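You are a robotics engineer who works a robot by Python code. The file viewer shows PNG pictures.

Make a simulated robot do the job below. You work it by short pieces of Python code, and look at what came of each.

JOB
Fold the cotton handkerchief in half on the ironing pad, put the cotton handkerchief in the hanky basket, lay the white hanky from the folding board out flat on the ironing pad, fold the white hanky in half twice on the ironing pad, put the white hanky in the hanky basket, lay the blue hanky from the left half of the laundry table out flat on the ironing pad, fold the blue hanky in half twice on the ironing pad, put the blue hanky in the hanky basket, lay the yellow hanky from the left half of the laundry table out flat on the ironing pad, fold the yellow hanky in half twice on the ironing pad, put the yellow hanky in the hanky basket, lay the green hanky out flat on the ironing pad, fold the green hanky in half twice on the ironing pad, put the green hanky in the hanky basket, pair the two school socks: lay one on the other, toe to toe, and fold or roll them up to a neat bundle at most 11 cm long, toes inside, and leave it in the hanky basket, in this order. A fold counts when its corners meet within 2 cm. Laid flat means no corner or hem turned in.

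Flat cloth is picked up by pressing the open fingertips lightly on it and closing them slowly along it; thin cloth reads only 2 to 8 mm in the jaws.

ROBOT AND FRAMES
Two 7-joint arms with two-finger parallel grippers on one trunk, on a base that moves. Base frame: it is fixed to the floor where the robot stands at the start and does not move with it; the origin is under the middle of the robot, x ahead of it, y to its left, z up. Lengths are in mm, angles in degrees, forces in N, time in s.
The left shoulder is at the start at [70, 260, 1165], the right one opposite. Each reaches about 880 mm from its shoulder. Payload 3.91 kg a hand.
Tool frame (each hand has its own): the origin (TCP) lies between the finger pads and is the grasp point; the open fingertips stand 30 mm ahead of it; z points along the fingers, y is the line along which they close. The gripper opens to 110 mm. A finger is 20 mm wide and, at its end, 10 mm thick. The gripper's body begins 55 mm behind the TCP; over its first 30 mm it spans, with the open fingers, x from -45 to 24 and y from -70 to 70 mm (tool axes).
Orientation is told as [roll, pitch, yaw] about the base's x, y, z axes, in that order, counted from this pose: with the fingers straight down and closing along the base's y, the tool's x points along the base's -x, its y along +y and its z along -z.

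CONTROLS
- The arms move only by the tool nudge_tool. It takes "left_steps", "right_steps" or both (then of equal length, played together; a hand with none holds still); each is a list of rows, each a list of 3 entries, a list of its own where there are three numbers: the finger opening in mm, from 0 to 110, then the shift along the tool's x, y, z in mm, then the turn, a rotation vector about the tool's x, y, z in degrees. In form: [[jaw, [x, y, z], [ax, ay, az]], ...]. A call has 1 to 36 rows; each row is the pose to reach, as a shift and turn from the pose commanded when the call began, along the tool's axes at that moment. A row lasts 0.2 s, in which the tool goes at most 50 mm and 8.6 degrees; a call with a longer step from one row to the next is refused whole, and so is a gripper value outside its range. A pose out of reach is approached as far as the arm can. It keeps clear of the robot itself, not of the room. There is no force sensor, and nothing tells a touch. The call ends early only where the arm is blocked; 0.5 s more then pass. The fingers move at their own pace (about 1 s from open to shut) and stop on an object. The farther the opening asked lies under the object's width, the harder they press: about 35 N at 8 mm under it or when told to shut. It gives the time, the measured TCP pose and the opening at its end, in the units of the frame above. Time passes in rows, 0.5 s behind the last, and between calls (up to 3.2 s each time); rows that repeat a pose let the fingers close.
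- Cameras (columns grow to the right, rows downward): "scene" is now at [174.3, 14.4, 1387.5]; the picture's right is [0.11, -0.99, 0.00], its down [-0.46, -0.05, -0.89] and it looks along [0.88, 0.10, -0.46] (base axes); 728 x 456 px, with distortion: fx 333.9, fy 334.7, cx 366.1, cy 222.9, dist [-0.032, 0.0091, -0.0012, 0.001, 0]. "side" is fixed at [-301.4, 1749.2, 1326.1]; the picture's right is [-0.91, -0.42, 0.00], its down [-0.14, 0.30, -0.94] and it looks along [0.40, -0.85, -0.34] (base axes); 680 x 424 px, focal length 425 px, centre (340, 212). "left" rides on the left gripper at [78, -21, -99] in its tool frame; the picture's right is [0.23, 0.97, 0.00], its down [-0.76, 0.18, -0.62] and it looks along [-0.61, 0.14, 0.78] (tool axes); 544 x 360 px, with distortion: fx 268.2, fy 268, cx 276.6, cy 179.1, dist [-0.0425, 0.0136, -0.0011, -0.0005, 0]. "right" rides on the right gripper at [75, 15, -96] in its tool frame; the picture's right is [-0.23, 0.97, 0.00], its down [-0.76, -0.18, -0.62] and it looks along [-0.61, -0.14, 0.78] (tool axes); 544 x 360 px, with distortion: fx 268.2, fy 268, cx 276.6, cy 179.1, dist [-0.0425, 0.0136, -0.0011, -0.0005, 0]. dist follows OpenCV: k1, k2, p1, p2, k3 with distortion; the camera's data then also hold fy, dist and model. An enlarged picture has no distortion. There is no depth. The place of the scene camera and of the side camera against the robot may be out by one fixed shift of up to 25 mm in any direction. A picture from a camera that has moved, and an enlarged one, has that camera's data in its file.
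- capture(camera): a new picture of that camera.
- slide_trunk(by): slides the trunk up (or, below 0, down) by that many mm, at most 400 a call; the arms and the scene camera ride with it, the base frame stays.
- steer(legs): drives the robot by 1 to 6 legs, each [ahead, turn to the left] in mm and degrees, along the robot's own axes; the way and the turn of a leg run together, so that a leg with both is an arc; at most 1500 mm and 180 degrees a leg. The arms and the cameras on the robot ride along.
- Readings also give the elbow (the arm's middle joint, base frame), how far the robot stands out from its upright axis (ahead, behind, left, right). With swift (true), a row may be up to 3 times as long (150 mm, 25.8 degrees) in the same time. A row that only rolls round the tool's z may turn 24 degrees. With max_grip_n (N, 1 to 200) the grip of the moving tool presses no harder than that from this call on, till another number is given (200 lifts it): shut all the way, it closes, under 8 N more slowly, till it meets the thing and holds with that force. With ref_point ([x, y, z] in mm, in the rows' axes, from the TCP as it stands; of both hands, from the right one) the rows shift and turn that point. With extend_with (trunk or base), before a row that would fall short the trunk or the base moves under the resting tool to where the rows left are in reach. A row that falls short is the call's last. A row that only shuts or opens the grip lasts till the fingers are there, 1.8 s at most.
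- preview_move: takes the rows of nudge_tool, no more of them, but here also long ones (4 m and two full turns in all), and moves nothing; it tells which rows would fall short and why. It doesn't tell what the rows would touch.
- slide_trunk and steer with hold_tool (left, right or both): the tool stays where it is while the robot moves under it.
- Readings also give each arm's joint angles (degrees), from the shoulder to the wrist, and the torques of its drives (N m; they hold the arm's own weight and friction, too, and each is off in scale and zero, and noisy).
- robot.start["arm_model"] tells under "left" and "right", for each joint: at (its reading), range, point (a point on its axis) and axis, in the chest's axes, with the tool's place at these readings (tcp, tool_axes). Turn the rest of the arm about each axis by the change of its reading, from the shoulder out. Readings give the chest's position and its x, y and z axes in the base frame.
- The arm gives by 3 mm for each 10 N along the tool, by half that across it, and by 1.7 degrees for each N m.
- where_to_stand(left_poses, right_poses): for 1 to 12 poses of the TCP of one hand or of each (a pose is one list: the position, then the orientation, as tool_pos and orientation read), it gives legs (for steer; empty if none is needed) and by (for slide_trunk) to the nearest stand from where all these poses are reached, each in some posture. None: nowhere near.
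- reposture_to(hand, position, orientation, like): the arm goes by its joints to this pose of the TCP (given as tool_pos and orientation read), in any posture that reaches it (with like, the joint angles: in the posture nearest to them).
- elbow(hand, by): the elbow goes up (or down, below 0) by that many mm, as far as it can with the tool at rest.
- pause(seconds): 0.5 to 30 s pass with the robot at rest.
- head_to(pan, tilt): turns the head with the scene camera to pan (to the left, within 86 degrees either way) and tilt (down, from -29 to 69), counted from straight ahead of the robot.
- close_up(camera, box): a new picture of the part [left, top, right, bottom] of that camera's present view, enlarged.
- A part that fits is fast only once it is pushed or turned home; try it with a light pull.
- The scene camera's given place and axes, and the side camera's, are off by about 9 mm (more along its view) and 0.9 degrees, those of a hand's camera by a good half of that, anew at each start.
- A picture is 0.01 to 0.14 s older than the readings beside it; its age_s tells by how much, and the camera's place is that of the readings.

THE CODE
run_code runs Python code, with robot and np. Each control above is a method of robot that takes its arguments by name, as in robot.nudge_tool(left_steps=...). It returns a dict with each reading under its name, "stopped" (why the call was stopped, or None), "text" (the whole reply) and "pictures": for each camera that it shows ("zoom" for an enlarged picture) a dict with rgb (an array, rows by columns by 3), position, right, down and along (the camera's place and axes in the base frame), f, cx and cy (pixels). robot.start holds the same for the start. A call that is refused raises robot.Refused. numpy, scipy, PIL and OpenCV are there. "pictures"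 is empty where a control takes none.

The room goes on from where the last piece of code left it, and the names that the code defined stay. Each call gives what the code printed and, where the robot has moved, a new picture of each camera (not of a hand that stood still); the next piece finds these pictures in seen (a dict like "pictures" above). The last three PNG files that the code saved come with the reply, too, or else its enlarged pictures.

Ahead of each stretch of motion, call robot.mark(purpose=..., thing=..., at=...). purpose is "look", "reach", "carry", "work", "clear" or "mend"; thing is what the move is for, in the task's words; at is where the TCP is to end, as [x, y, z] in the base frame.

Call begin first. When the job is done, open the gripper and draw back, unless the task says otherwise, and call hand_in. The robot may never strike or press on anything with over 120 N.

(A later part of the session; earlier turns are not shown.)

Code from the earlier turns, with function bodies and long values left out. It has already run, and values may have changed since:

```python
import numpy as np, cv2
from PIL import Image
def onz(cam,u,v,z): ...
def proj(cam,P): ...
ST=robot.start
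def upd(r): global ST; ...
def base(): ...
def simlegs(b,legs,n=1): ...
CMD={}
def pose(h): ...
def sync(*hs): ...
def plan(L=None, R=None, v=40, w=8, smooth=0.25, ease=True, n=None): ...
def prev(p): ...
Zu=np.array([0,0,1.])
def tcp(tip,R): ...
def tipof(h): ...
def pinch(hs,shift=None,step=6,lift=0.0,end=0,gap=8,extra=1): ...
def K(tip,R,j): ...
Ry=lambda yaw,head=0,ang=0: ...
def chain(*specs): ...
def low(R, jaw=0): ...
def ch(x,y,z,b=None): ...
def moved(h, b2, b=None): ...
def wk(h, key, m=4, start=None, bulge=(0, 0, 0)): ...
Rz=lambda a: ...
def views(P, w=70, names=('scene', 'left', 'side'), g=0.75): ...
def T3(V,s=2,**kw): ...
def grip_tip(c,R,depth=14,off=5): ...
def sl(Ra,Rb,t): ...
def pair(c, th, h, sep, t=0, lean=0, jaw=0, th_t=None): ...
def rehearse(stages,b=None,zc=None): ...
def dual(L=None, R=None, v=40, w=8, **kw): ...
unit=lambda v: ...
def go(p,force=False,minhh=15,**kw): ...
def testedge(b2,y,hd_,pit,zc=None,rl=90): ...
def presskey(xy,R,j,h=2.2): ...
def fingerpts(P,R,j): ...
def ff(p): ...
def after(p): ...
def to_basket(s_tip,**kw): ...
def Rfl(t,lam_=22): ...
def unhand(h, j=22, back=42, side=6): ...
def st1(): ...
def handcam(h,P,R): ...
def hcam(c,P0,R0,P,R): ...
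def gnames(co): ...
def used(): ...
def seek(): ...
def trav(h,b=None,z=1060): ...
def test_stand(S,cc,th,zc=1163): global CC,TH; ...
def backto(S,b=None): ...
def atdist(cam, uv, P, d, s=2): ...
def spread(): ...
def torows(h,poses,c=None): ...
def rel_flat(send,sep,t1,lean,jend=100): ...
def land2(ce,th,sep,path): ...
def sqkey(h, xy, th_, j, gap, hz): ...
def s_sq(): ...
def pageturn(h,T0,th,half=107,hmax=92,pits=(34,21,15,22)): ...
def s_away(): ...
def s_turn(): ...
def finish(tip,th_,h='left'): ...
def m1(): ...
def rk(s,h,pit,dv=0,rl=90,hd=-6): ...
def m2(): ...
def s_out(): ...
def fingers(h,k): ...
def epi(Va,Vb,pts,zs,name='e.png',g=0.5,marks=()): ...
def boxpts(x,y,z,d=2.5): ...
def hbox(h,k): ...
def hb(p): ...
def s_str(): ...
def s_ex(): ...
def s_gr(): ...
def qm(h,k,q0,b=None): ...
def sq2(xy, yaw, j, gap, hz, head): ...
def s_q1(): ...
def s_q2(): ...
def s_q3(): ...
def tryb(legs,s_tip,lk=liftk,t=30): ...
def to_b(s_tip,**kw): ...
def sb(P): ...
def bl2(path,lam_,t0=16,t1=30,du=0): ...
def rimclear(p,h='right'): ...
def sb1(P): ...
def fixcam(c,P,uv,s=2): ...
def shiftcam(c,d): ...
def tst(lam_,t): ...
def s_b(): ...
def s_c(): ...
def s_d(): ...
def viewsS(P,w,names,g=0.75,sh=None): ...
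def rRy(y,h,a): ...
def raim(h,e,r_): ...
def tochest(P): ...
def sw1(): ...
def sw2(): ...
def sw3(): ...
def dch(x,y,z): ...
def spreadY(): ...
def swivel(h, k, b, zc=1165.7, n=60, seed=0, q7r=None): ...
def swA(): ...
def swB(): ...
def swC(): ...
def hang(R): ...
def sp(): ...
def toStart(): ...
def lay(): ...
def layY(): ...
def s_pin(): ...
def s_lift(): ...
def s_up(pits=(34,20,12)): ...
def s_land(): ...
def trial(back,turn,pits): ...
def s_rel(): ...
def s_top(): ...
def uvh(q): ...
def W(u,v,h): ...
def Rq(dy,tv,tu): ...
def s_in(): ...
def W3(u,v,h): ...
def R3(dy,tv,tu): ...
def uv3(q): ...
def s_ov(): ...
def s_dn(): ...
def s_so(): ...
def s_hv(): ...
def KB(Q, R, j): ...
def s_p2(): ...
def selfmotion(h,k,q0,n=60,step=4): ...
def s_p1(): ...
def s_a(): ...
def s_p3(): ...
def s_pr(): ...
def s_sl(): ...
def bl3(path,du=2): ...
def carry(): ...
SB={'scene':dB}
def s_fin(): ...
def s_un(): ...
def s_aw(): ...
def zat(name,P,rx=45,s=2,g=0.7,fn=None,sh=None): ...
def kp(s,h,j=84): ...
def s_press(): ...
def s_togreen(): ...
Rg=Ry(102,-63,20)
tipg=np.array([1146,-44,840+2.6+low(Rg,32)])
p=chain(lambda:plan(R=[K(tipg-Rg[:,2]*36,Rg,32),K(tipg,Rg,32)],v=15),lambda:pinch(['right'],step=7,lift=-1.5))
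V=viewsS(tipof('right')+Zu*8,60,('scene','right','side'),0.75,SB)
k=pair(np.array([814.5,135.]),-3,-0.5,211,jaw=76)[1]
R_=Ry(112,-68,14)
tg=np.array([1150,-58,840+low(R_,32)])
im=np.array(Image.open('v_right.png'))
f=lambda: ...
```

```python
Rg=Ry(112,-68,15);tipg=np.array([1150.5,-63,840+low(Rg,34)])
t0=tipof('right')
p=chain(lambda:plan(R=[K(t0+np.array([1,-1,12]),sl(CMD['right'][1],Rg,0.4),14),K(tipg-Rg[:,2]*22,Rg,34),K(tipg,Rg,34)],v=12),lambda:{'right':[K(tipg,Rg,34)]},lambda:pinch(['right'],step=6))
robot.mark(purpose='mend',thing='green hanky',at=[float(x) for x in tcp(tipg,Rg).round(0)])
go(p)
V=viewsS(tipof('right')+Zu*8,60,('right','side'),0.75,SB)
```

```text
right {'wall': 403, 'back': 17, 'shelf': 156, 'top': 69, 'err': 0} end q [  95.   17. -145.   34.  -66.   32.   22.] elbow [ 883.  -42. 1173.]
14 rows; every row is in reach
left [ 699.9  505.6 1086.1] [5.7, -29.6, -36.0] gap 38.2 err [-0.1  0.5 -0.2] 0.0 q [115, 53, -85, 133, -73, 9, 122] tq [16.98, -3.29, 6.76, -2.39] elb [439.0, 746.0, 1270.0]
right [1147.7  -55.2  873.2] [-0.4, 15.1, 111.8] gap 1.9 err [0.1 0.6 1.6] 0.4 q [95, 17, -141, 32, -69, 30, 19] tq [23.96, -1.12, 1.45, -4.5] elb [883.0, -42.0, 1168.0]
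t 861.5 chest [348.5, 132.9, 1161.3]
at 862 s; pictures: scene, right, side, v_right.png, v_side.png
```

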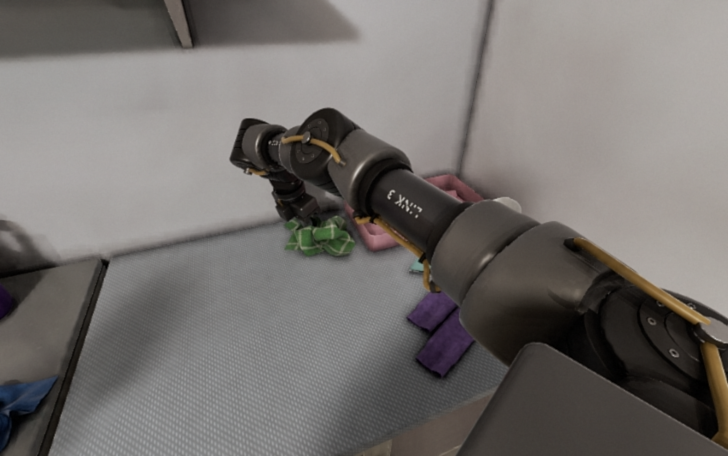

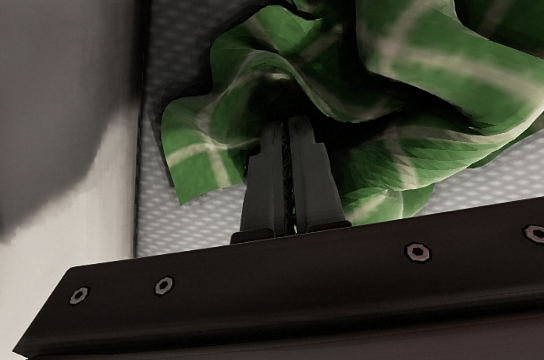

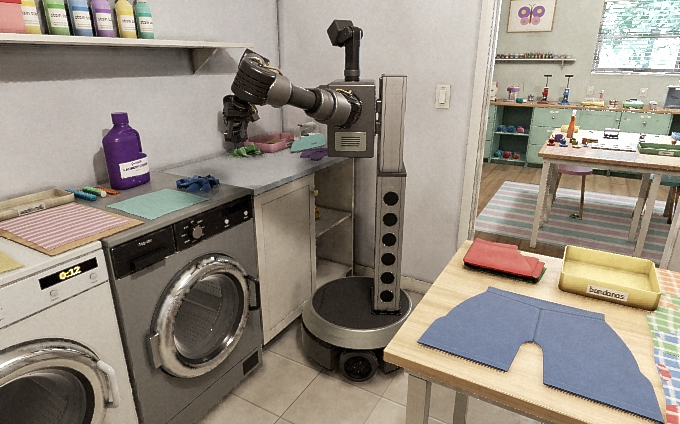

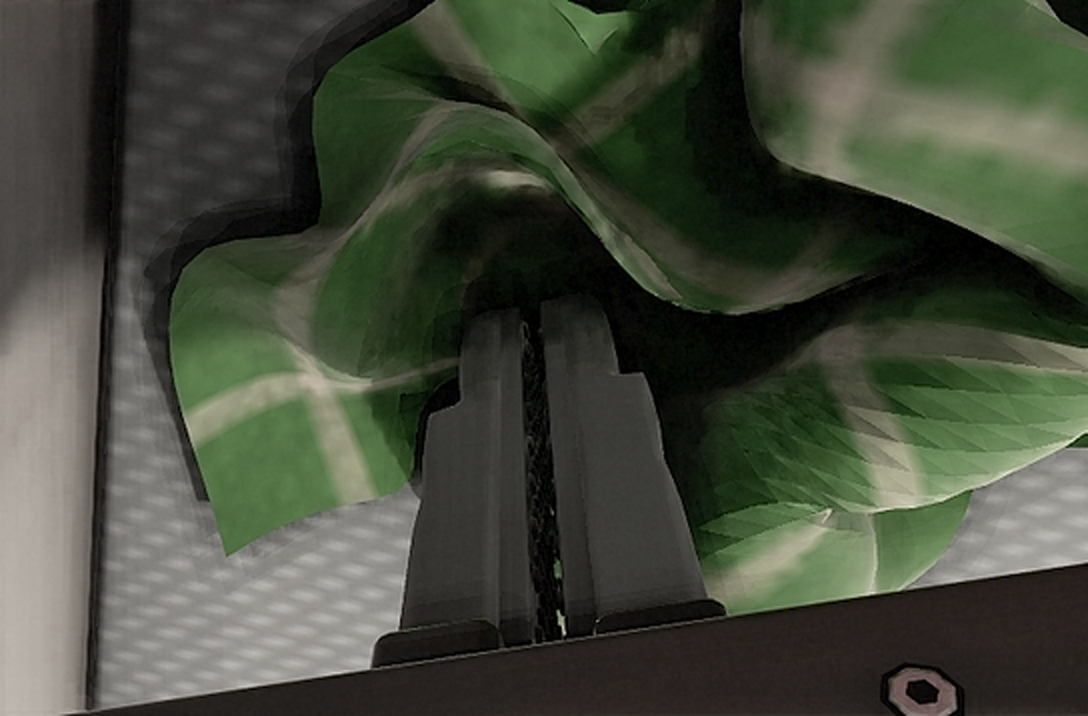

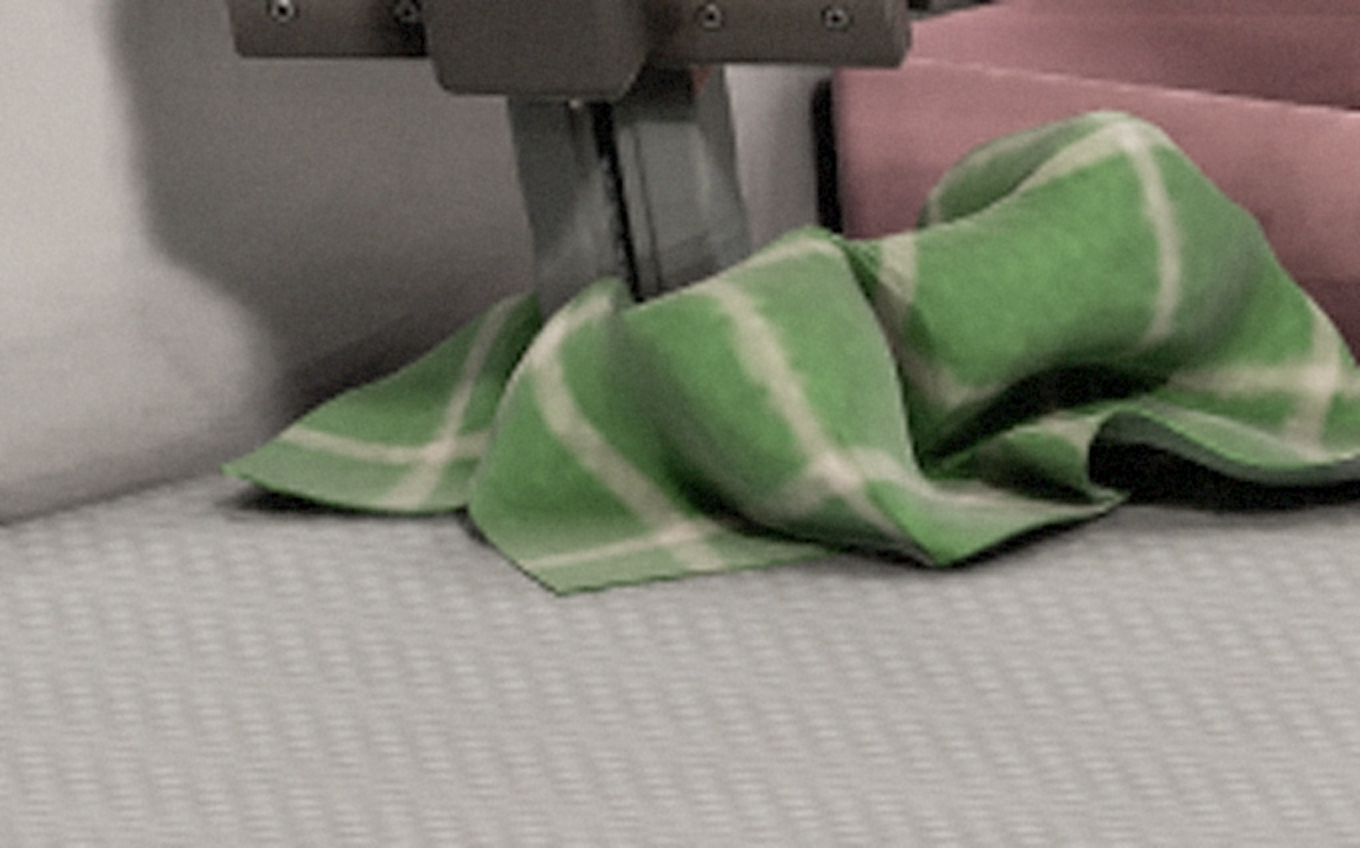

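```python
S_=np.array([205,85,7.])
def liftG(): 
    kh=K(ch(585,-95,1275),rRy(85,40,36),0)
    return plan(R=[K((1140,-55,905),Rg,0),K((1075,10,1040),sl(Rg,kh[1],0.3),0),K((985,140,1190),sl(Rg,kh[1],0.7),0),kh],v=44)
rehearse([('lift',liftG)]);_=prev(liftG())
_base=base
def withbase(b,f):
    global base
    base=lambda:np.array(b,float)
    try: return f()
    finally: base=_base
def seq():
    return [('hold',lambda:plan(R=[K(ch(585,-95,1275),rRy(85,40,36),0)])),
    ('L in',lambda:plan(L=wk('left',K(ch(590,-60,1200),raim(-62,-4,180),0)))),
    ('sw1',lambda:dual(R=[K(ch(590,-175,1200),rRy(88,62,52),0)],L=[K(ch(595,-45,1210),rRy(-70,-58,55),0)],v=30,w=7)),
    ('sw3',lambda:plan(R=[K(ch(570,-240,1190),rRy(90,75,62),32),K(ch(550,-215,1080),raim(90,-12,180),26),K(ch(548,-140,1028),raim(97,-4,180),22)],v=36))]
for b in (base(),S_):
    print('=======',b)
    sv=dict(CMD)
    for h in sv: CMD[h]=moved(h,b)
    try: withbase(b,lambda:rehearse(seq(),b=np.array(b)))
    finally: CMD.update(sv)
```

```text
lift 15 rows, hh 327
right {'wall': 316, 'back': 21, 'shelf': -13, 'top': 92, 'err': 0} end q [133.  24. -90.  86. -76.  22.  79.] elbow [ 793. -112. 1408.]
   right margin [37, 41, 7, 33, 0, 86, 93] err 0.4
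15 rows; every row is in reach
======= [348.5        132.9         20.58420896]
hold 16 rows, hh 327
right {'wall': 326, 'back': 27, 'shelf': 13, 'top': 86, 'err': 0} end q [133.  24. -88.  86. -77.  22.  78.] elbow [ 796. -111. 1405.]
   right margin [37, 43, 12, 37, 4, 91, 94] err 0.2
L in 10 rows, hh 67
left {'wall': 824, 'back': 361, 'shelf': 188, 'top': 237, 'err': 0} end q [ 88.  30. -73. 112. -21. -18.  96.] elbow [ 583.  677. 1159.]
   left margin [56, 53, 62, 12, 14, 97, 49] err 0.5
sw1 6 rows, hh 65
left {'wall': 810, 'back': 338, 'shelf': 137, 'top': 266, 'err': 0} end q [113.  22. -80.  98. -54.   1. 106.] elbow [ 592.  625. 1308.]
right {'wall': 224, 'back': 217, 'shelf': 37, 'top': 313, 'err': 0} end q [114.  49. -81. 100. -58.  23.  72.] elbow [ 829. -248. 1276.]
   left margin [57, 45, 67, 33, 30, 98, 65] err 0.3
   right margin [39, 50, 60, 44, 9, 92, 93] err 0.2
sw3 9 rows, hh 135
right {'wall': 162, 'back': 166, 'shelf': 26, 'top': 84, 'err': 0} end q [ 72.  50. -77.  91. -23.  54.  64.] elbow [ 839. -250. 1085.]
   right margin [58, 73, 67, 45, 28, 61, 102] err 0.2
======= [205.  85.   7.]
hold 16 rows, hh 327
right {'wall': 152, 'back': 213, 'shelf': 163, 'top': 86, 'err': 0} end q [133.  24. -88.  86. -77.  22.  78.] elbow [ 582. -257. 1405.]
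   right margin [37, 43, 12, 37, 4, 91, 94] err 0.2
L in 10 rows, hh 67
left {'wall': 653, 'back': 444, 'shelf': 258, 'top': 249, 'err': 0} end q [ 88.  30. -73. 112. -21. -18.  96.] elbow [ 561.  558. 1159.]
   left margin [56, 53, 62, 12, 14, 97, 49] err 0.5
sw1 6 rows, hh 65
left {'wall': 635, 'back': 426, 'shelf': 220, 'top': 266, 'err': 0} end q [113.  22. -80.  98. -54.   1. 106.] elbow [ 557.  506. 1308.]
right {'wall': 53, 'back': 369, 'shelf': 182, 'top': 348, 'err': 0} end q [114.  49. -81. 100. -58.  23.  72.] elbow [ 583. -398. 1276.]
   left margin [57, 45, 67, 33, 30, 98, 65] err 0.3
   right margin [39, 50, 60, 44, 9, 92, 93] err 0.2
sw3 9 rows, hh 135
right {'wall': -4, 'back': 350, 'shelf': 182, 'top': 84, 'err': 0} end q [ 72.  50. -77.  91. -23.  54.  64.] elbow [ 592. -402. 1085.]
   right margin [58, 73, 67, 45, 28, 61, 102] err 0.2
at 862 s; pictures: scene, side
```

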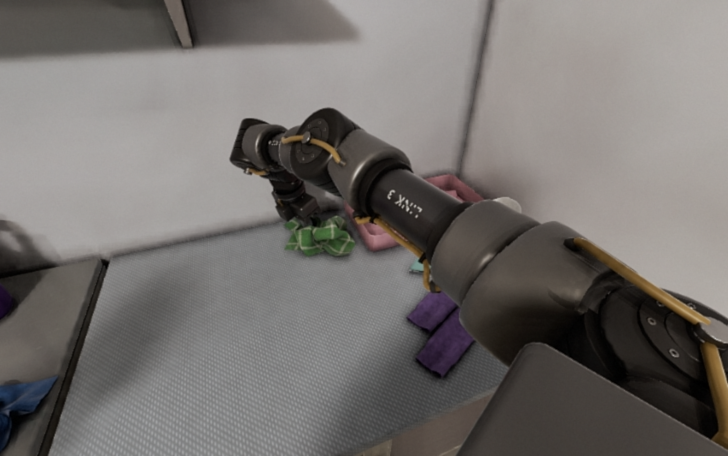

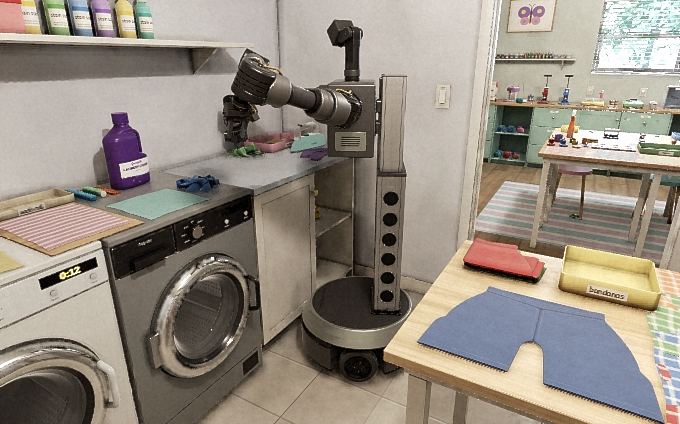

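```python
legs=backto(S_);print(legs,simlegs(base(),legs))
def liftG(): 
    kh=K(ch(575,-70,1225),rRy(85,40,36),0)
    return plan(R=[K((1138,-55,905),Rg,0),K((1060,10,1030),sl(Rg,kh[1],0.35),0),K((965,140,1150),sl(Rg,kh[1],0.75),0),kh],v=44)
rehearse([('lift',liftG)]);_=prev(liftG())
b=np.array([208,80,20.6]);sv=dict(CMD)
for h in sv: CMD[h]=moved(h,b)
try: withbase(b,lambda:rehearse(seq(),b=b))
finally: CMD.update(sv)
```

```text
[[-151.31807474934553, -4.250614104669097], [0, -9.333594854272722]] [[205.          85.          16.33359485]
 [205.          85.           7.        ]]
lift 15 rows, hh 281
right {'wall': 288, 'back': 22, 'shelf': 4, 'top': 92, 'err': 0} end q [129.  24. -89.  96. -72.  16.  87.] elbow [ 809. -108. 1388.]
   right margin [41, 41, 7, 33, 3, 87, 85] err 0.2
15 rows; every row is in reach
hold 16 rows, hh 327
right {'wall': 262, 'back': 163, 'shelf': 121, 'top': 86, 'err': 0} end q [133.  24. -88.  86. -77.  22.  78.] elbow [ 655. -164. 1405.]
   right margin [37, 43, 12, 37, 4, 91, 94] err 0.2
L in 10 rows, hh 67
left {'wall': 760, 'back': 497, 'shelf': 306, 'top': 256, 'err': 0} end q [ 88.  30. -73. 112. -21. -18.  96.] elbow [ 443.  624. 1159.]
   left margin [56, 53, 62, 12, 14, 97, 49] err 0.5
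sw1 6 rows, hh 65
left {'wall': 746, 'back': 474, 'shelf': 266, 'top': 267, 'err': 0} end q [113.  22. -80.  98. -54.   1. 106.] elbow [ 451.  572. 1308.]
right {'wall': 159, 'back': 354, 'shelf': 160, 'top': 329, 'err': 0} end q [114.  49. -81. 100. -58.  23.  72.] elbow [ 689. -301. 1276.]
   left margin [57, 45, 67, 33, 30, 98, 65] err 0.3
   right margin [39, 50, 60, 44, 9, 92, 93] err 0.2
sw3 9 rows, hh 135
right {'wall': 97, 'back': 302, 'shelf': 142, 'top': 84, 'err': 0} end q [ 72.  50. -77.  91. -23.  54.  64.] elbow [ 699. -302. 1085.]
   right margin [58, 73, 67, 45, 28, 61, 102] err 0.2
at 862 s; pictures: scene, side
```

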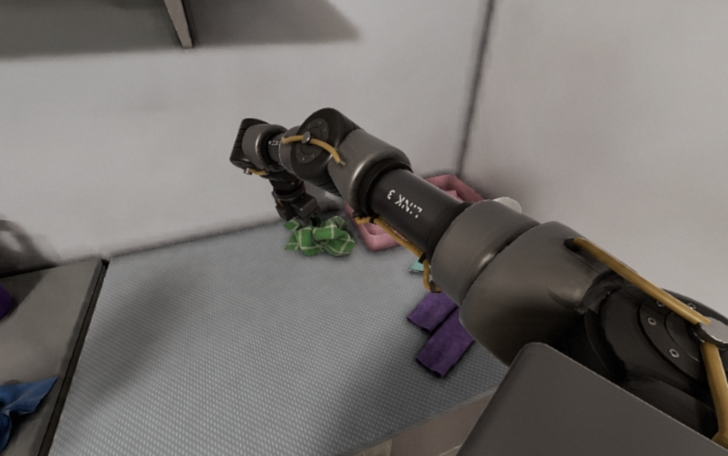

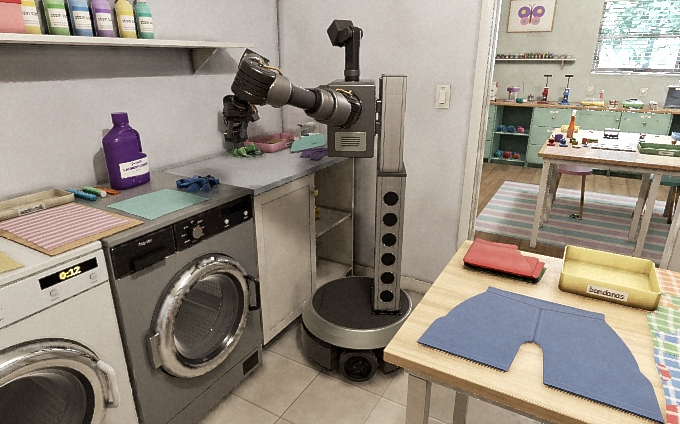

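```python
kh_=K(ch(575,-70,1225),rRy(85,40,36),0)
def liftG(): return plan(R=[K((1138,-55,905),Rg,0),K((1050,10,1020),sl(Rg,kh_[1],0.4),0),K((945,110,1125),sl(Rg,kh_[1],0.8),0)],v=44)
rehearse([('lift',liftG)])
robot.mark(purpose='carry',thing='green hanky',at=[float(x) for x in tcp(ch(585,-95,1275,np.array([210,81,20.6])),kh_[1]).round(0)])
go(liftG())
if ST['right_finger_gap']>1:
    r=upd(robot.steer(legs=[[-148,0]]));sync();print(r['stopped'],base())
    go(plan(R=[K(ch(585,-95,1275),rRy(85,40,36),0)],v=40))
    upd(robot.head_to(pan=-6,tilt=30))
    V=views(tipof('right')-Zu*135,160,('scene','side','left'),0.75)
```

```text
lift 11 rows, hh 398
right {'wall': 244, 'back': 22, 'shelf': 19, 'top': 91, 'err': 0} end q [126.  44. -97. 110. -75.  16.  76.] elbow [ 814. -227. 1332.]
   right margin [44, 41, 7, 33, 5, 87, 96] err 0.5
right {'wall': 244, 'back': 22, 'shelf': 19, 'top': 91, 'err': 0} end q [126.  44. -97. 110. -75.  16.  76.] elbow [ 814. -227. 1332.]
11 rows; every row is in reach
Traceback (most recent call last):
  File "code562", line 5, in <module>
    go(liftG())
    ~~^^^^^^^^^
  File "code243", line 9, in go
    return _go(p,force,**kw)
  File "code51", line 24, in go
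    raise RuntimeError('not played')
RuntimeError: not played
at 862 s; pictures: scene, side
```

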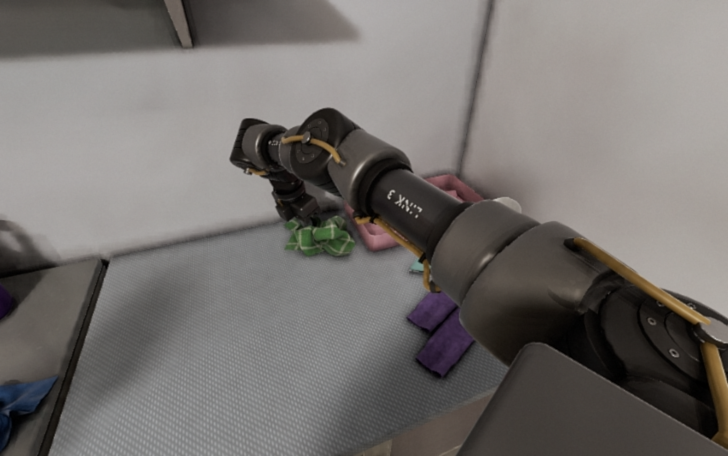

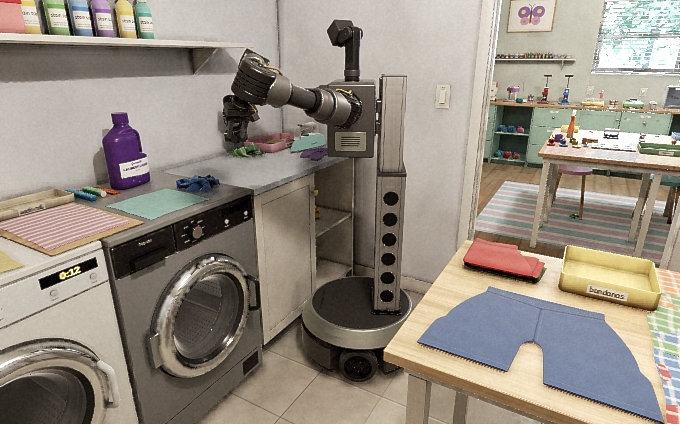

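```python
def liftG(): return plan(R=[K((1138,-55,900),Rg,0),K((1045,10,985),sl(Rg,kh_[1],0.45),0),K((935,110,1090),sl(Rg,kh_[1],0.9),0)],v=44)
go(liftG())
if ST['right_finger_gap']>1:
    r=upd(robot.steer(legs=[[-148,0]]));sync();print(r['stopped'],base())
    go(plan(R=[K(ch(585,-95,1275),rRy(85,40,36),0)],v=40))
    upd(robot.head_to(pan=-6,tilt=30))
    V=views(tipof('right')-Zu*135,160,('scene','side','left'),0.75)
```

```text
right {'wall': 218, 'back': 22, 'shelf': 50, 'top': 92, 'err': 0} end q [122.  49. -96. 118. -69.   9.  80.] elbow [ 816. -252. 1302.]
10 rows; every row is in reach
left [ 700.3  505.7 1086. ] [5.7, -29.6, -36.0] gap 38.2 err [ 0.3  0.6 -0.3] 0.0 q [115, 53, -85, 133, -73, 8, 122] tq [17.01, -3.41, 6.7, -1.49] elb [439.0, 746.0, 1271.0]
right [ 927.2   96.9 1116.1] [-24.4, -20.6, 110.8] gap 1.9 err [0.3 0.3 0.5] 0.2 q [125, 49, -101, 119, -66, 9, 80] tq [16.45, -5.2, 7.22, -3.79] elb [812.0, -254.0, 1313.0]
t 863.9 chest [348.9, 133.0, 1162.8]
None [213.1         81.3         20.56610382]
right {'wall': 166, 'back': 392, 'shelf': 191, 'top': 300, 'err': 0} end q [137.  24. -96.  88. -70.  25.  81.] elbow [ 647. -170. 1421.]
7 rows; every row is in reach
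left [ 563.9  453.5 1085.9] [5.7, -29.6, -36.0] gap 38.2 err [-0.6 -0.3  0.4] 0.1 q [115, 53, -85, 133, -73, 8, 122] tq [16.19, -3.6, 7.51, -2.82] elb [303.0, 694.0, 1271.1]
right [ 784.9  182.  1299.4] [-27.2, -24.6, 111.7] gap 1.9 err [-0.6 -0.5  0.1] 0.1 q [136, 24, -95, 88, -71, 25, 81] tq [17.77, -1.2, 6.29, -4.44] elb [647.0, -170.0, 1419.0]
t 868.5 chest [212.4, 81.0, 1163.1]
at 872 s; pictures: scene, right, left, side, v_scene.png, v_side.png, v_left.png
```

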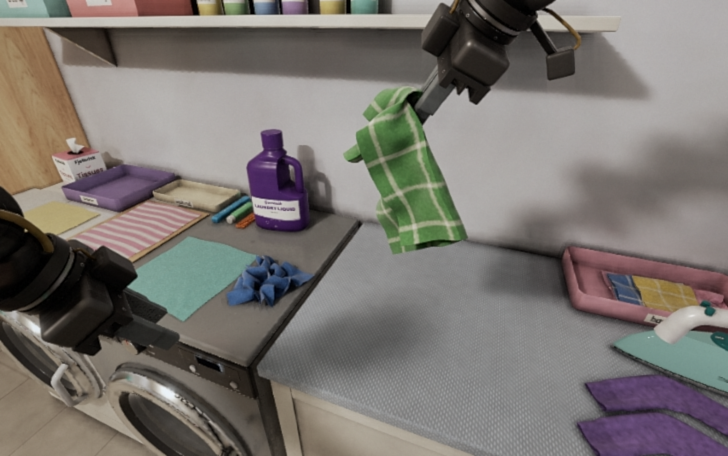

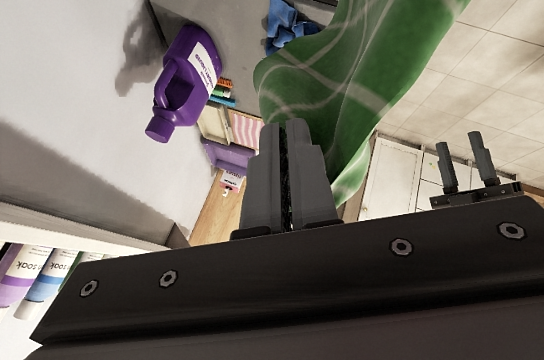

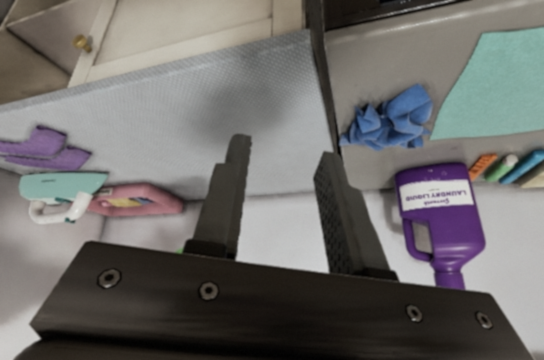

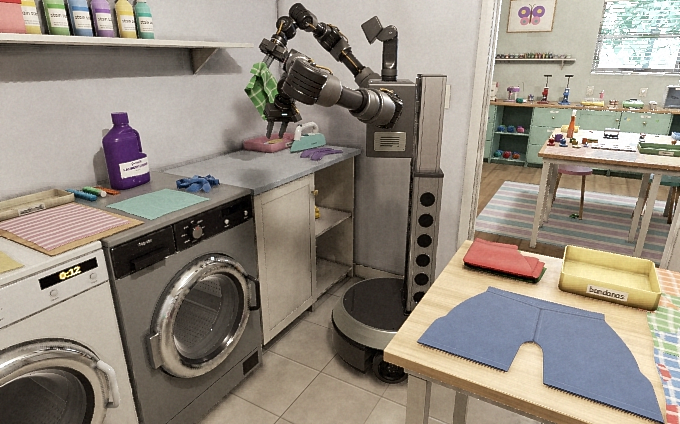

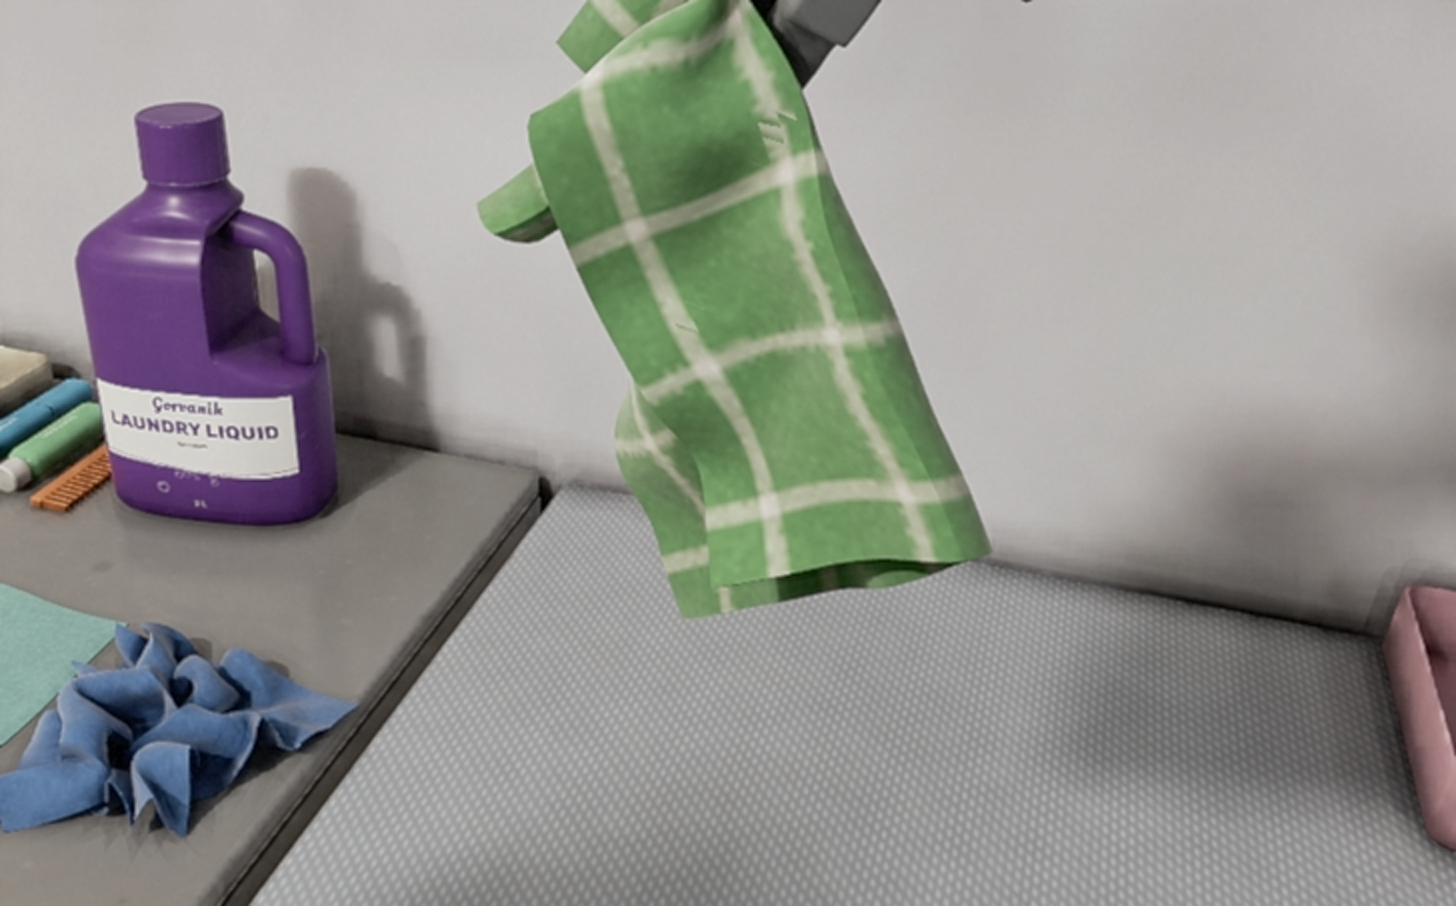

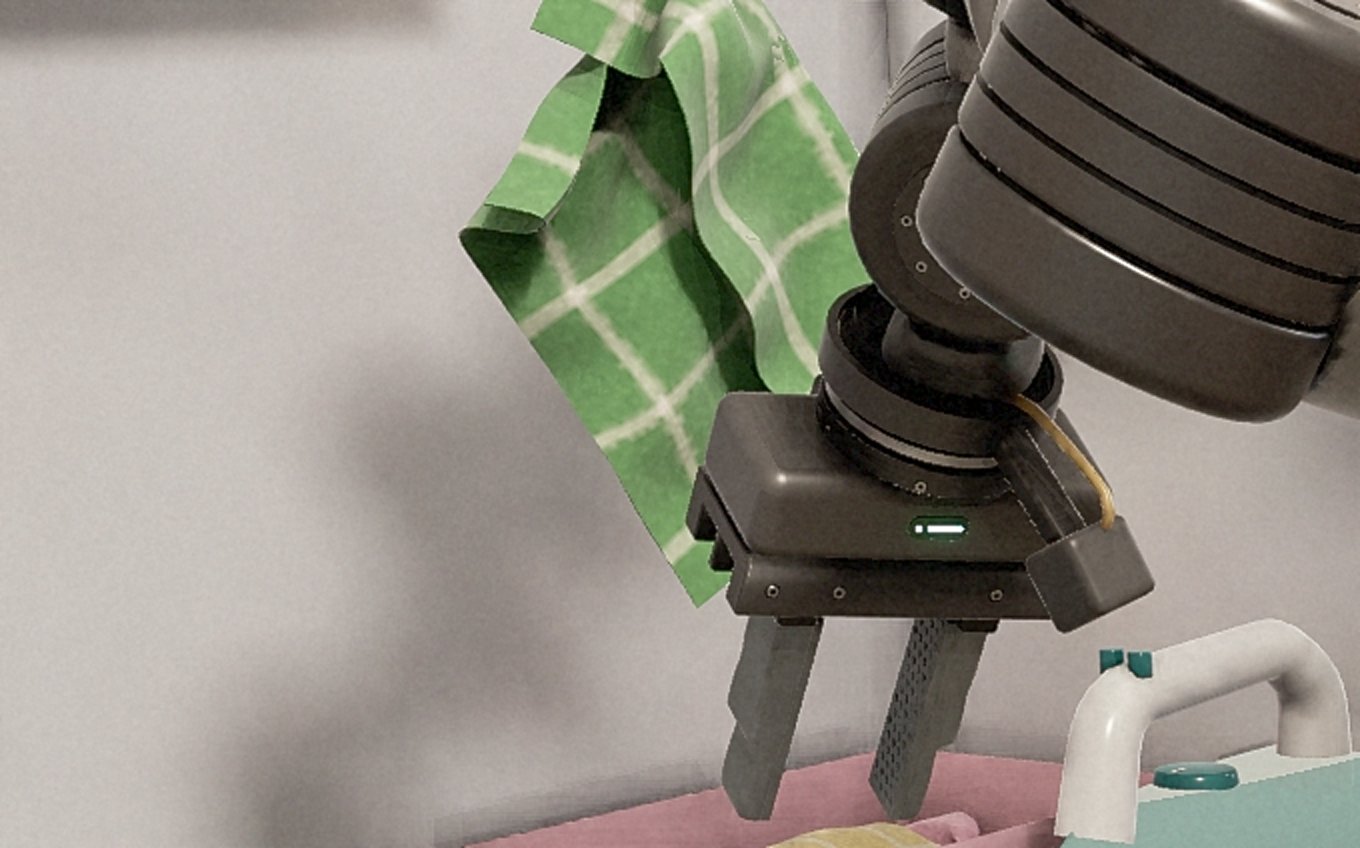

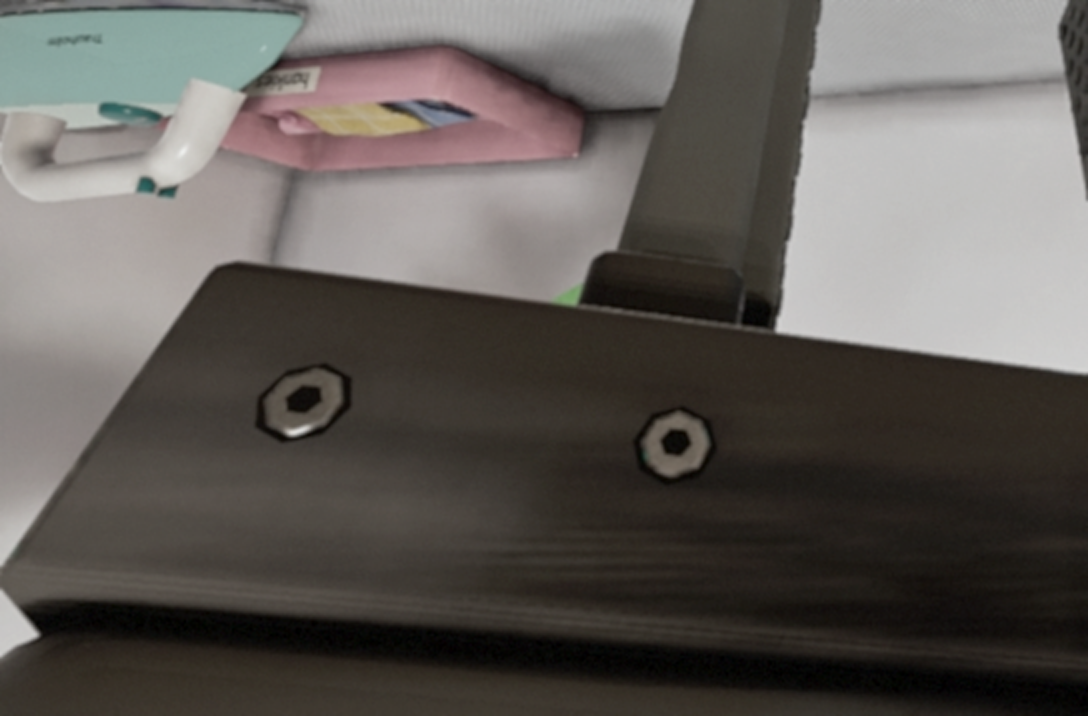

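```python
V=views(tipof('right')+dch(10,35,-35),85,('scene','side'),0.75)
Pn,Rn=pose('right');tp=np.array([Pn+Rn@np.array([sx*10,sy*1.2,30.]) for sx in(-1,1) for sy in(-1,1)])
print(tp.round(1),{k:(proj(V[k],tp)*2).round(0).tolist() for k in V})
```

```text
[[ 790.9  206.2 1280.4]
 [ 788.8  205.9 1279.4]
 [ 797.7  189.3 1272.1]
 [ 795.5  189.  1271.1]] {'scene': [[896.0, 242.0], [896.0, 250.0], [995.0, 289.0], [995.0, 298.0]], 'side': [[766.0, 210.0], [777.0, 215.0], [791.0, 252.0], [801.0, 258.0]]}
at 872 s; pictures: v_scene.png, v_side.png
```

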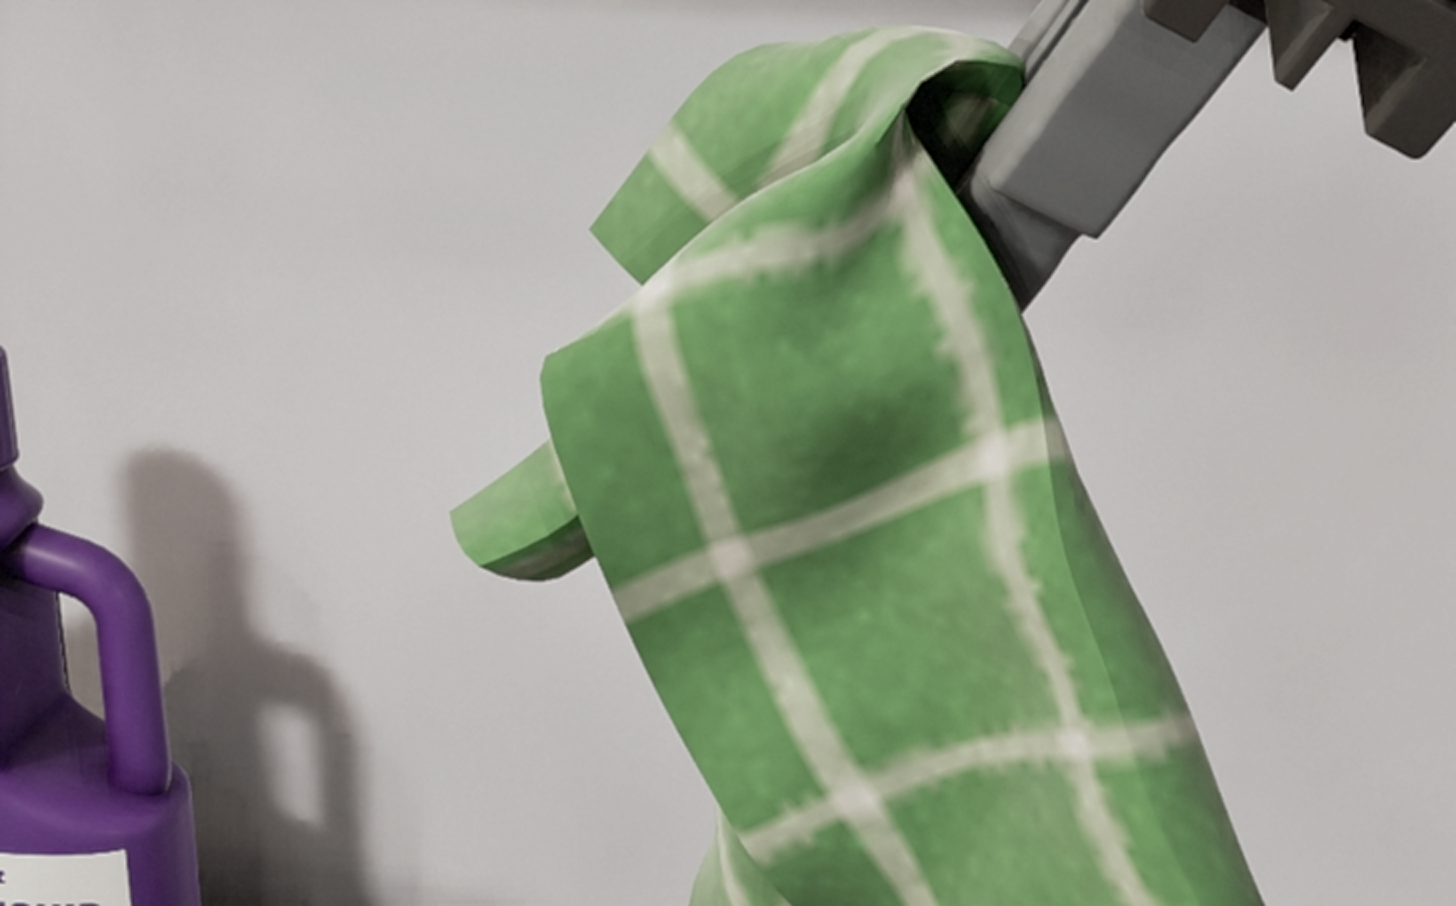

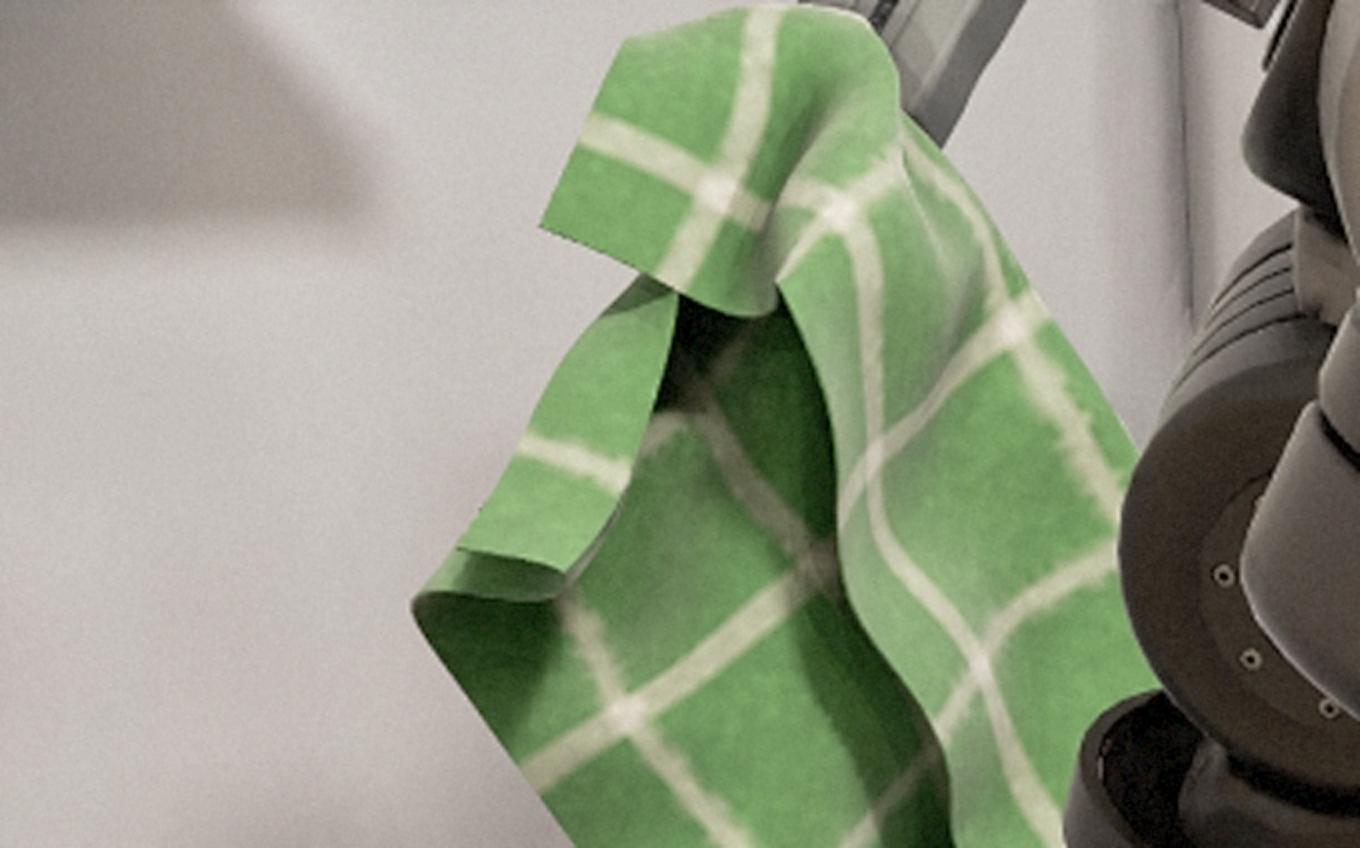

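```python
pts={}
for nm,kw in (('corner',dict(scene=(591,229),side=(541,226))),('hem stripe',dict(scene=(660,138),side=(587,125))),('cross',dict(scene=(742,220),side=(715,197))),('hem bend',dict(scene=(730,62),side=(626,40))),('C',dict(scene=(450,513),side=(458,548))),('C bend',dict(scene=(481,566),side=(566,572))),('cross2',dict(scene=(655,298),side=(838,210))),('hem2 stripe',dict(scene=(545,360),side=(778,283))),('cross3',dict(scene=(733,556),side=(873,463)))):
    q,e=T3(V,**kw);pts[nm]=q;print(nm,q,tochest(q),e)
e1=unit(pts['hem stripe']-pts['corner']);e2=unit(pts['cross']-pts['hem stripe']);n=unit(np.cross(e1,e2))
A_=Rz(base()[2]).T
print('hem1',(A_@e1).round(2),'hem2',(A_@e2).round(2),'normal',(A_@n).round(2),np.degrees(np.arccos(e1@e2)))
print('holder tip',tochest(tipof('right')),'left',tochest(tipof('left')))
```

```text
corner [ 801.3  263.8 1277.7] [ 616.  -36. 1278.] [1.1, 1.1]
hem stripe [ 798.9  250.7 1295.1] [ 609.  -47. 1295.] [1.5, 1.5]
cross [ 784.3  232.1 1283.5] [ 589.  -60. 1284.] [0.1, 0.1]
hem bend [ 797.5  238.2 1309.3] [ 603.  -58. 1309.] [2.3, 2.3]
C [ 803.7  292.9 1220.9] [ 628.   -9. 1221.] [1.3, 1.3]
C bend [ 787.9  281.4 1216.4] [ 609.  -15. 1216.] [1.2, 1.2]
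cross2 [ 751.1  239.  1279.5] [ 560.  -41. 1280.] [2.1, 2.1]
hem2 stripe [ 752.4  258.  1267.3] [ 568.  -24. 1267.] [1.8, 1.8]
cross3 [ 756.1  225.4 1234.5] [ 560.  -56. 1234.] [0.8, 0.8]
hem1 [-0.31 -0.52  0.79] hem2 [-0.77 -0.47 -0.44] normal [ 0.61 -0.75 -0.26] 82.34656688316181
holder tip [ 586.  -95. 1275.] left [ 471.  215. 1060.]
at 872 s; pictures: none, as the robot has not moved
```

```python
tR=tipof('right');RR_=CMD['right'][1]
def gripR(e_along,e_held):
    z=unit(e_along);x=-unit(e_held-z*(e_held@z));return np.stack([x,np.cross(z,x),z],1)
for dps,hd_,an,tp_ in((68,108,36,(585,-60,1250)),(60,100,36,(585,-40,1240)),(60,85,36,(585,-60,1250)),(50,90,36,(585,-40,1240))):
    Rh=rRy(85+dps,hd_,an);T_=ch(*tp_);D=Rh@RR_.T
    Cq=T_+D@(pts['corner']-tR);Rl=gripR(D@e2,D@e1);tl=grip_tip(Cq,Rl,17,6)
    zc_=A_@Rl[:,2];print('==',dps,hd_,an,tochest(Cq),'left heading/el',np.degrees(np.arctan2(zc_[1],zc_[0])).round(),np.degrees(np.arcsin(zc_[2])).round(),'y',(A_@Rl[:,1]).round(2))
    f=lambda:dual(L=wk('left',K(tl-Rl[:,2]*62,Rl,30)),R=[K(T_,Rh,0)],v=36,w=7)
    rehearse([('pre',f),('in',lambda:plan(L=[K(tl,Rl,30)]))])
```

```text
== 68 108 36 [ 541.  -10. 1253.] left heading/el -81.0 -26.0 y [ 0.93  0.28 -0.26]
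pre 11 rows, hh 89
left {'wall': 834, 'back': 527, 'shelf': 312, 'top': 308, 'err': 0} end q [110.  37. -71.  99. -48.  27. 118.] elbow [ 393.  643. 1285.]
right {'wall': 286, 'back': 321, 'shelf': 116, 'top': 396, 'err': 0} end q [ 134.    8. -127.   54.  -52.   83.   10.] elbow [ 646.  -61. 1411.]
   left margin [56, 60, 62, 13, 13, 88, 51] err 0.5
   right margin [35, 31, 20, 52, 14, 32, 96] err 0.4
in 3 rows, hh 35
left {'wall': 788, 'back': 495, 'shelf': 286, 'top': 379, 'err': 0} end q [108.  30. -73.  99. -45.  20. 118.] elbow [ 431.  617. 1276.]
   left margin [61, 53, 74, 45, 37, 90, 54] err 0.5
== 60 100 36 [ 549.   15. 1243.] left heading/el -89.0 -26.0 y [ 0.96  0.15 -0.26]
pre 10 rows, hh 89
left {'wall': 872, 'back': 512, 'shelf': 300, 'top': 307, 'err': 0} end q [109.  37. -73.  91. -50.  39. 106.] elbow [ 395.  645. 1277.]
right {'wall': 287, 'back': 339, 'shelf': 137, 'top': 394, 'err': 0} end q [ 132.   11. -115.   60.  -57.   69.   18.] elbow [ 657.  -79. 1403.]
   left margin [56, 60, 62, 13, 13, 76, 52] err 0.1
   right margin [35, 34, 32, 57, 14, 46, 95] err 0.4
in 3 rows, hh 35
left {'wall': 823, 'back': 487, 'shelf': 281, 'top': 367, 'err': 0} end q [106.  32. -73.  93. -46.  32. 108.] elbow [ 427.  625. 1264.]
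   left margin [62, 55, 74, 51, 36, 78, 64] err 0.5
== 60 85 36 [ 551.   -3. 1248.] left heading/el -87.0 -26.0 y [ 0.99  0.1  -0.11]
pre 10 rows, hh 89
left {'wall': 854, 'back': 508, 'shelf': 293, 'top': 307, 'err': 0} end q [110.  35. -73.  91. -49.  36.  99.] elbow [ 403.  637. 1283.]
right {'wall': 285, 'back': 345, 'shelf': 135, 'top': 395, 'err': 0} end q [ 132.   19. -107.   71.  -58.   55.   20.] elbow [ 662. -130. 1404.]
   left margin [56, 58, 63, 13, 13, 79, 52] err 0.4
   right margin [34, 42, 40, 57, 14, 60, 95] err 0.2
in 3 rows, hh 35
left {'wall': 805, 'back': 482, 'shelf': 271, 'top': 365, 'err': 0} end q [107.  30. -74.  92. -46.  30. 100.] elbow [ 436.  614. 1271.]
   left margin [61, 53, 73, 52, 37, 81, 72] err 0.5
== 50 90 36 [ 559.   21. 1243.] left heading/el -99.0 -26.0 y [ 0.97 -0.02 -0.26]
pre 9 rows, hh 89
left {'wall': 885, 'back': 483, 'shelf': 271, 'top': 306, 'err': 0} end q [112.  31. -79.  76. -55.  55.  90.] elbow [ 420.  619. 1293.]
right {'wall': 288, 'back': 355, 'shelf': 152, 'top': 393, 'err': 0} end q [ 130.   16. -106.   67.  -60.   57.   30.] elbow [ 666. -107. 1397.]
   left margin [56, 54, 62, 14, 13, 60, 53] err 0.3
   right margin [35, 39, 41, 57, 14, 58, 95] err 0.3
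in 3 rows, hh 35
left {'wall': 843, 'back': 467, 'shelf': 262, 'top': 354, 'err': 0} end q [107.  28. -75.  81. -51.  46.  95.] elbow [ 445.  605. 1271.]
   left margin [60, 51, 70, 63, 31, 63, 77] err 0.0
at 872 s; pictures: none, as the robot has not moved
```

```python
Rh=rRy(85+62,100,36);T_=ch(600,-55,1245);D=Rh@RR_.T
Cq=T_+D@(pts['corner']-tR);Rl=gripR(D@e2,D@e1);tl=grip_tip(Cq,Rl,17,6)
p=dual(L=wk('left',K(tl-Rl[:,2]*62,Rl,32),bulge=dch(0,25,10)),R=[K(T_,Rh,0)],v=30,w=5.5)
print(hb({'left':[K(tl,Rl,32)],'right':[K(T_,Rh,0)]}))
robot.mark(purpose='reach',thing='green hanky: a corner',at=[float(x) for x in tcp(tl,Rl).round(0)])
go(p)
upd(robot.pause(seconds=1.0))
V=views(Cq,55,('scene','side','left'),0.7)
print({k:(proj(V[k],Cq)*2).round(0).tolist() for k in V})
```

```text
nearest at end [ 773.  272. 1247.] [ 787.  251. 1254.]
[27]
left {'wall': 860, 'back': 499, 'shelf': 285, 'top': 309, 'err': 0} end q [110.  35. -74.  89. -50.  37. 106.] elbow [ 406.  635. 1283.]
right {'wall': 287, 'back': 318, 'shelf': 115, 'top': 395, 'err': 0} end q [ 132.    9. -121.   55.  -55.   75.   14.] elbow [ 654.  -69. 1405.]
13 rows; every row is in reach
left [ 713.   337.2 1286. ] [-27.9, -59.6, -34.4] gap 32.4 err [-0.8 -0.4  0.5] 0.3 q [110, 34, -72, 89, -51, 36, 105] tq [24.52, -1.42, 7.82, -1.45] elb [408.0, 633.0, 1282.0]
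right [ 802.   224.6 1269.7] [-27.9, -23.8, 173.3] gap 1.8 err [-0.4 -0.5  0.4] 0.3 q [132, 10, -122, 55, -54, 75, 16] tq [21.7, 1.03, 4.44, -5.15] elb [653.0, -71.0, 1406.0]
t 875.5 chest [212.3, 81.0, 1162.9]
{'scene': [[737.0, 463.0]], 'side': [[693.0, 437.0]], 'left': [[545.0, 364.0]]}
at 877 s; pictures: scene, right, left, side, v_scene.png, v_side.png, v_left.png
```

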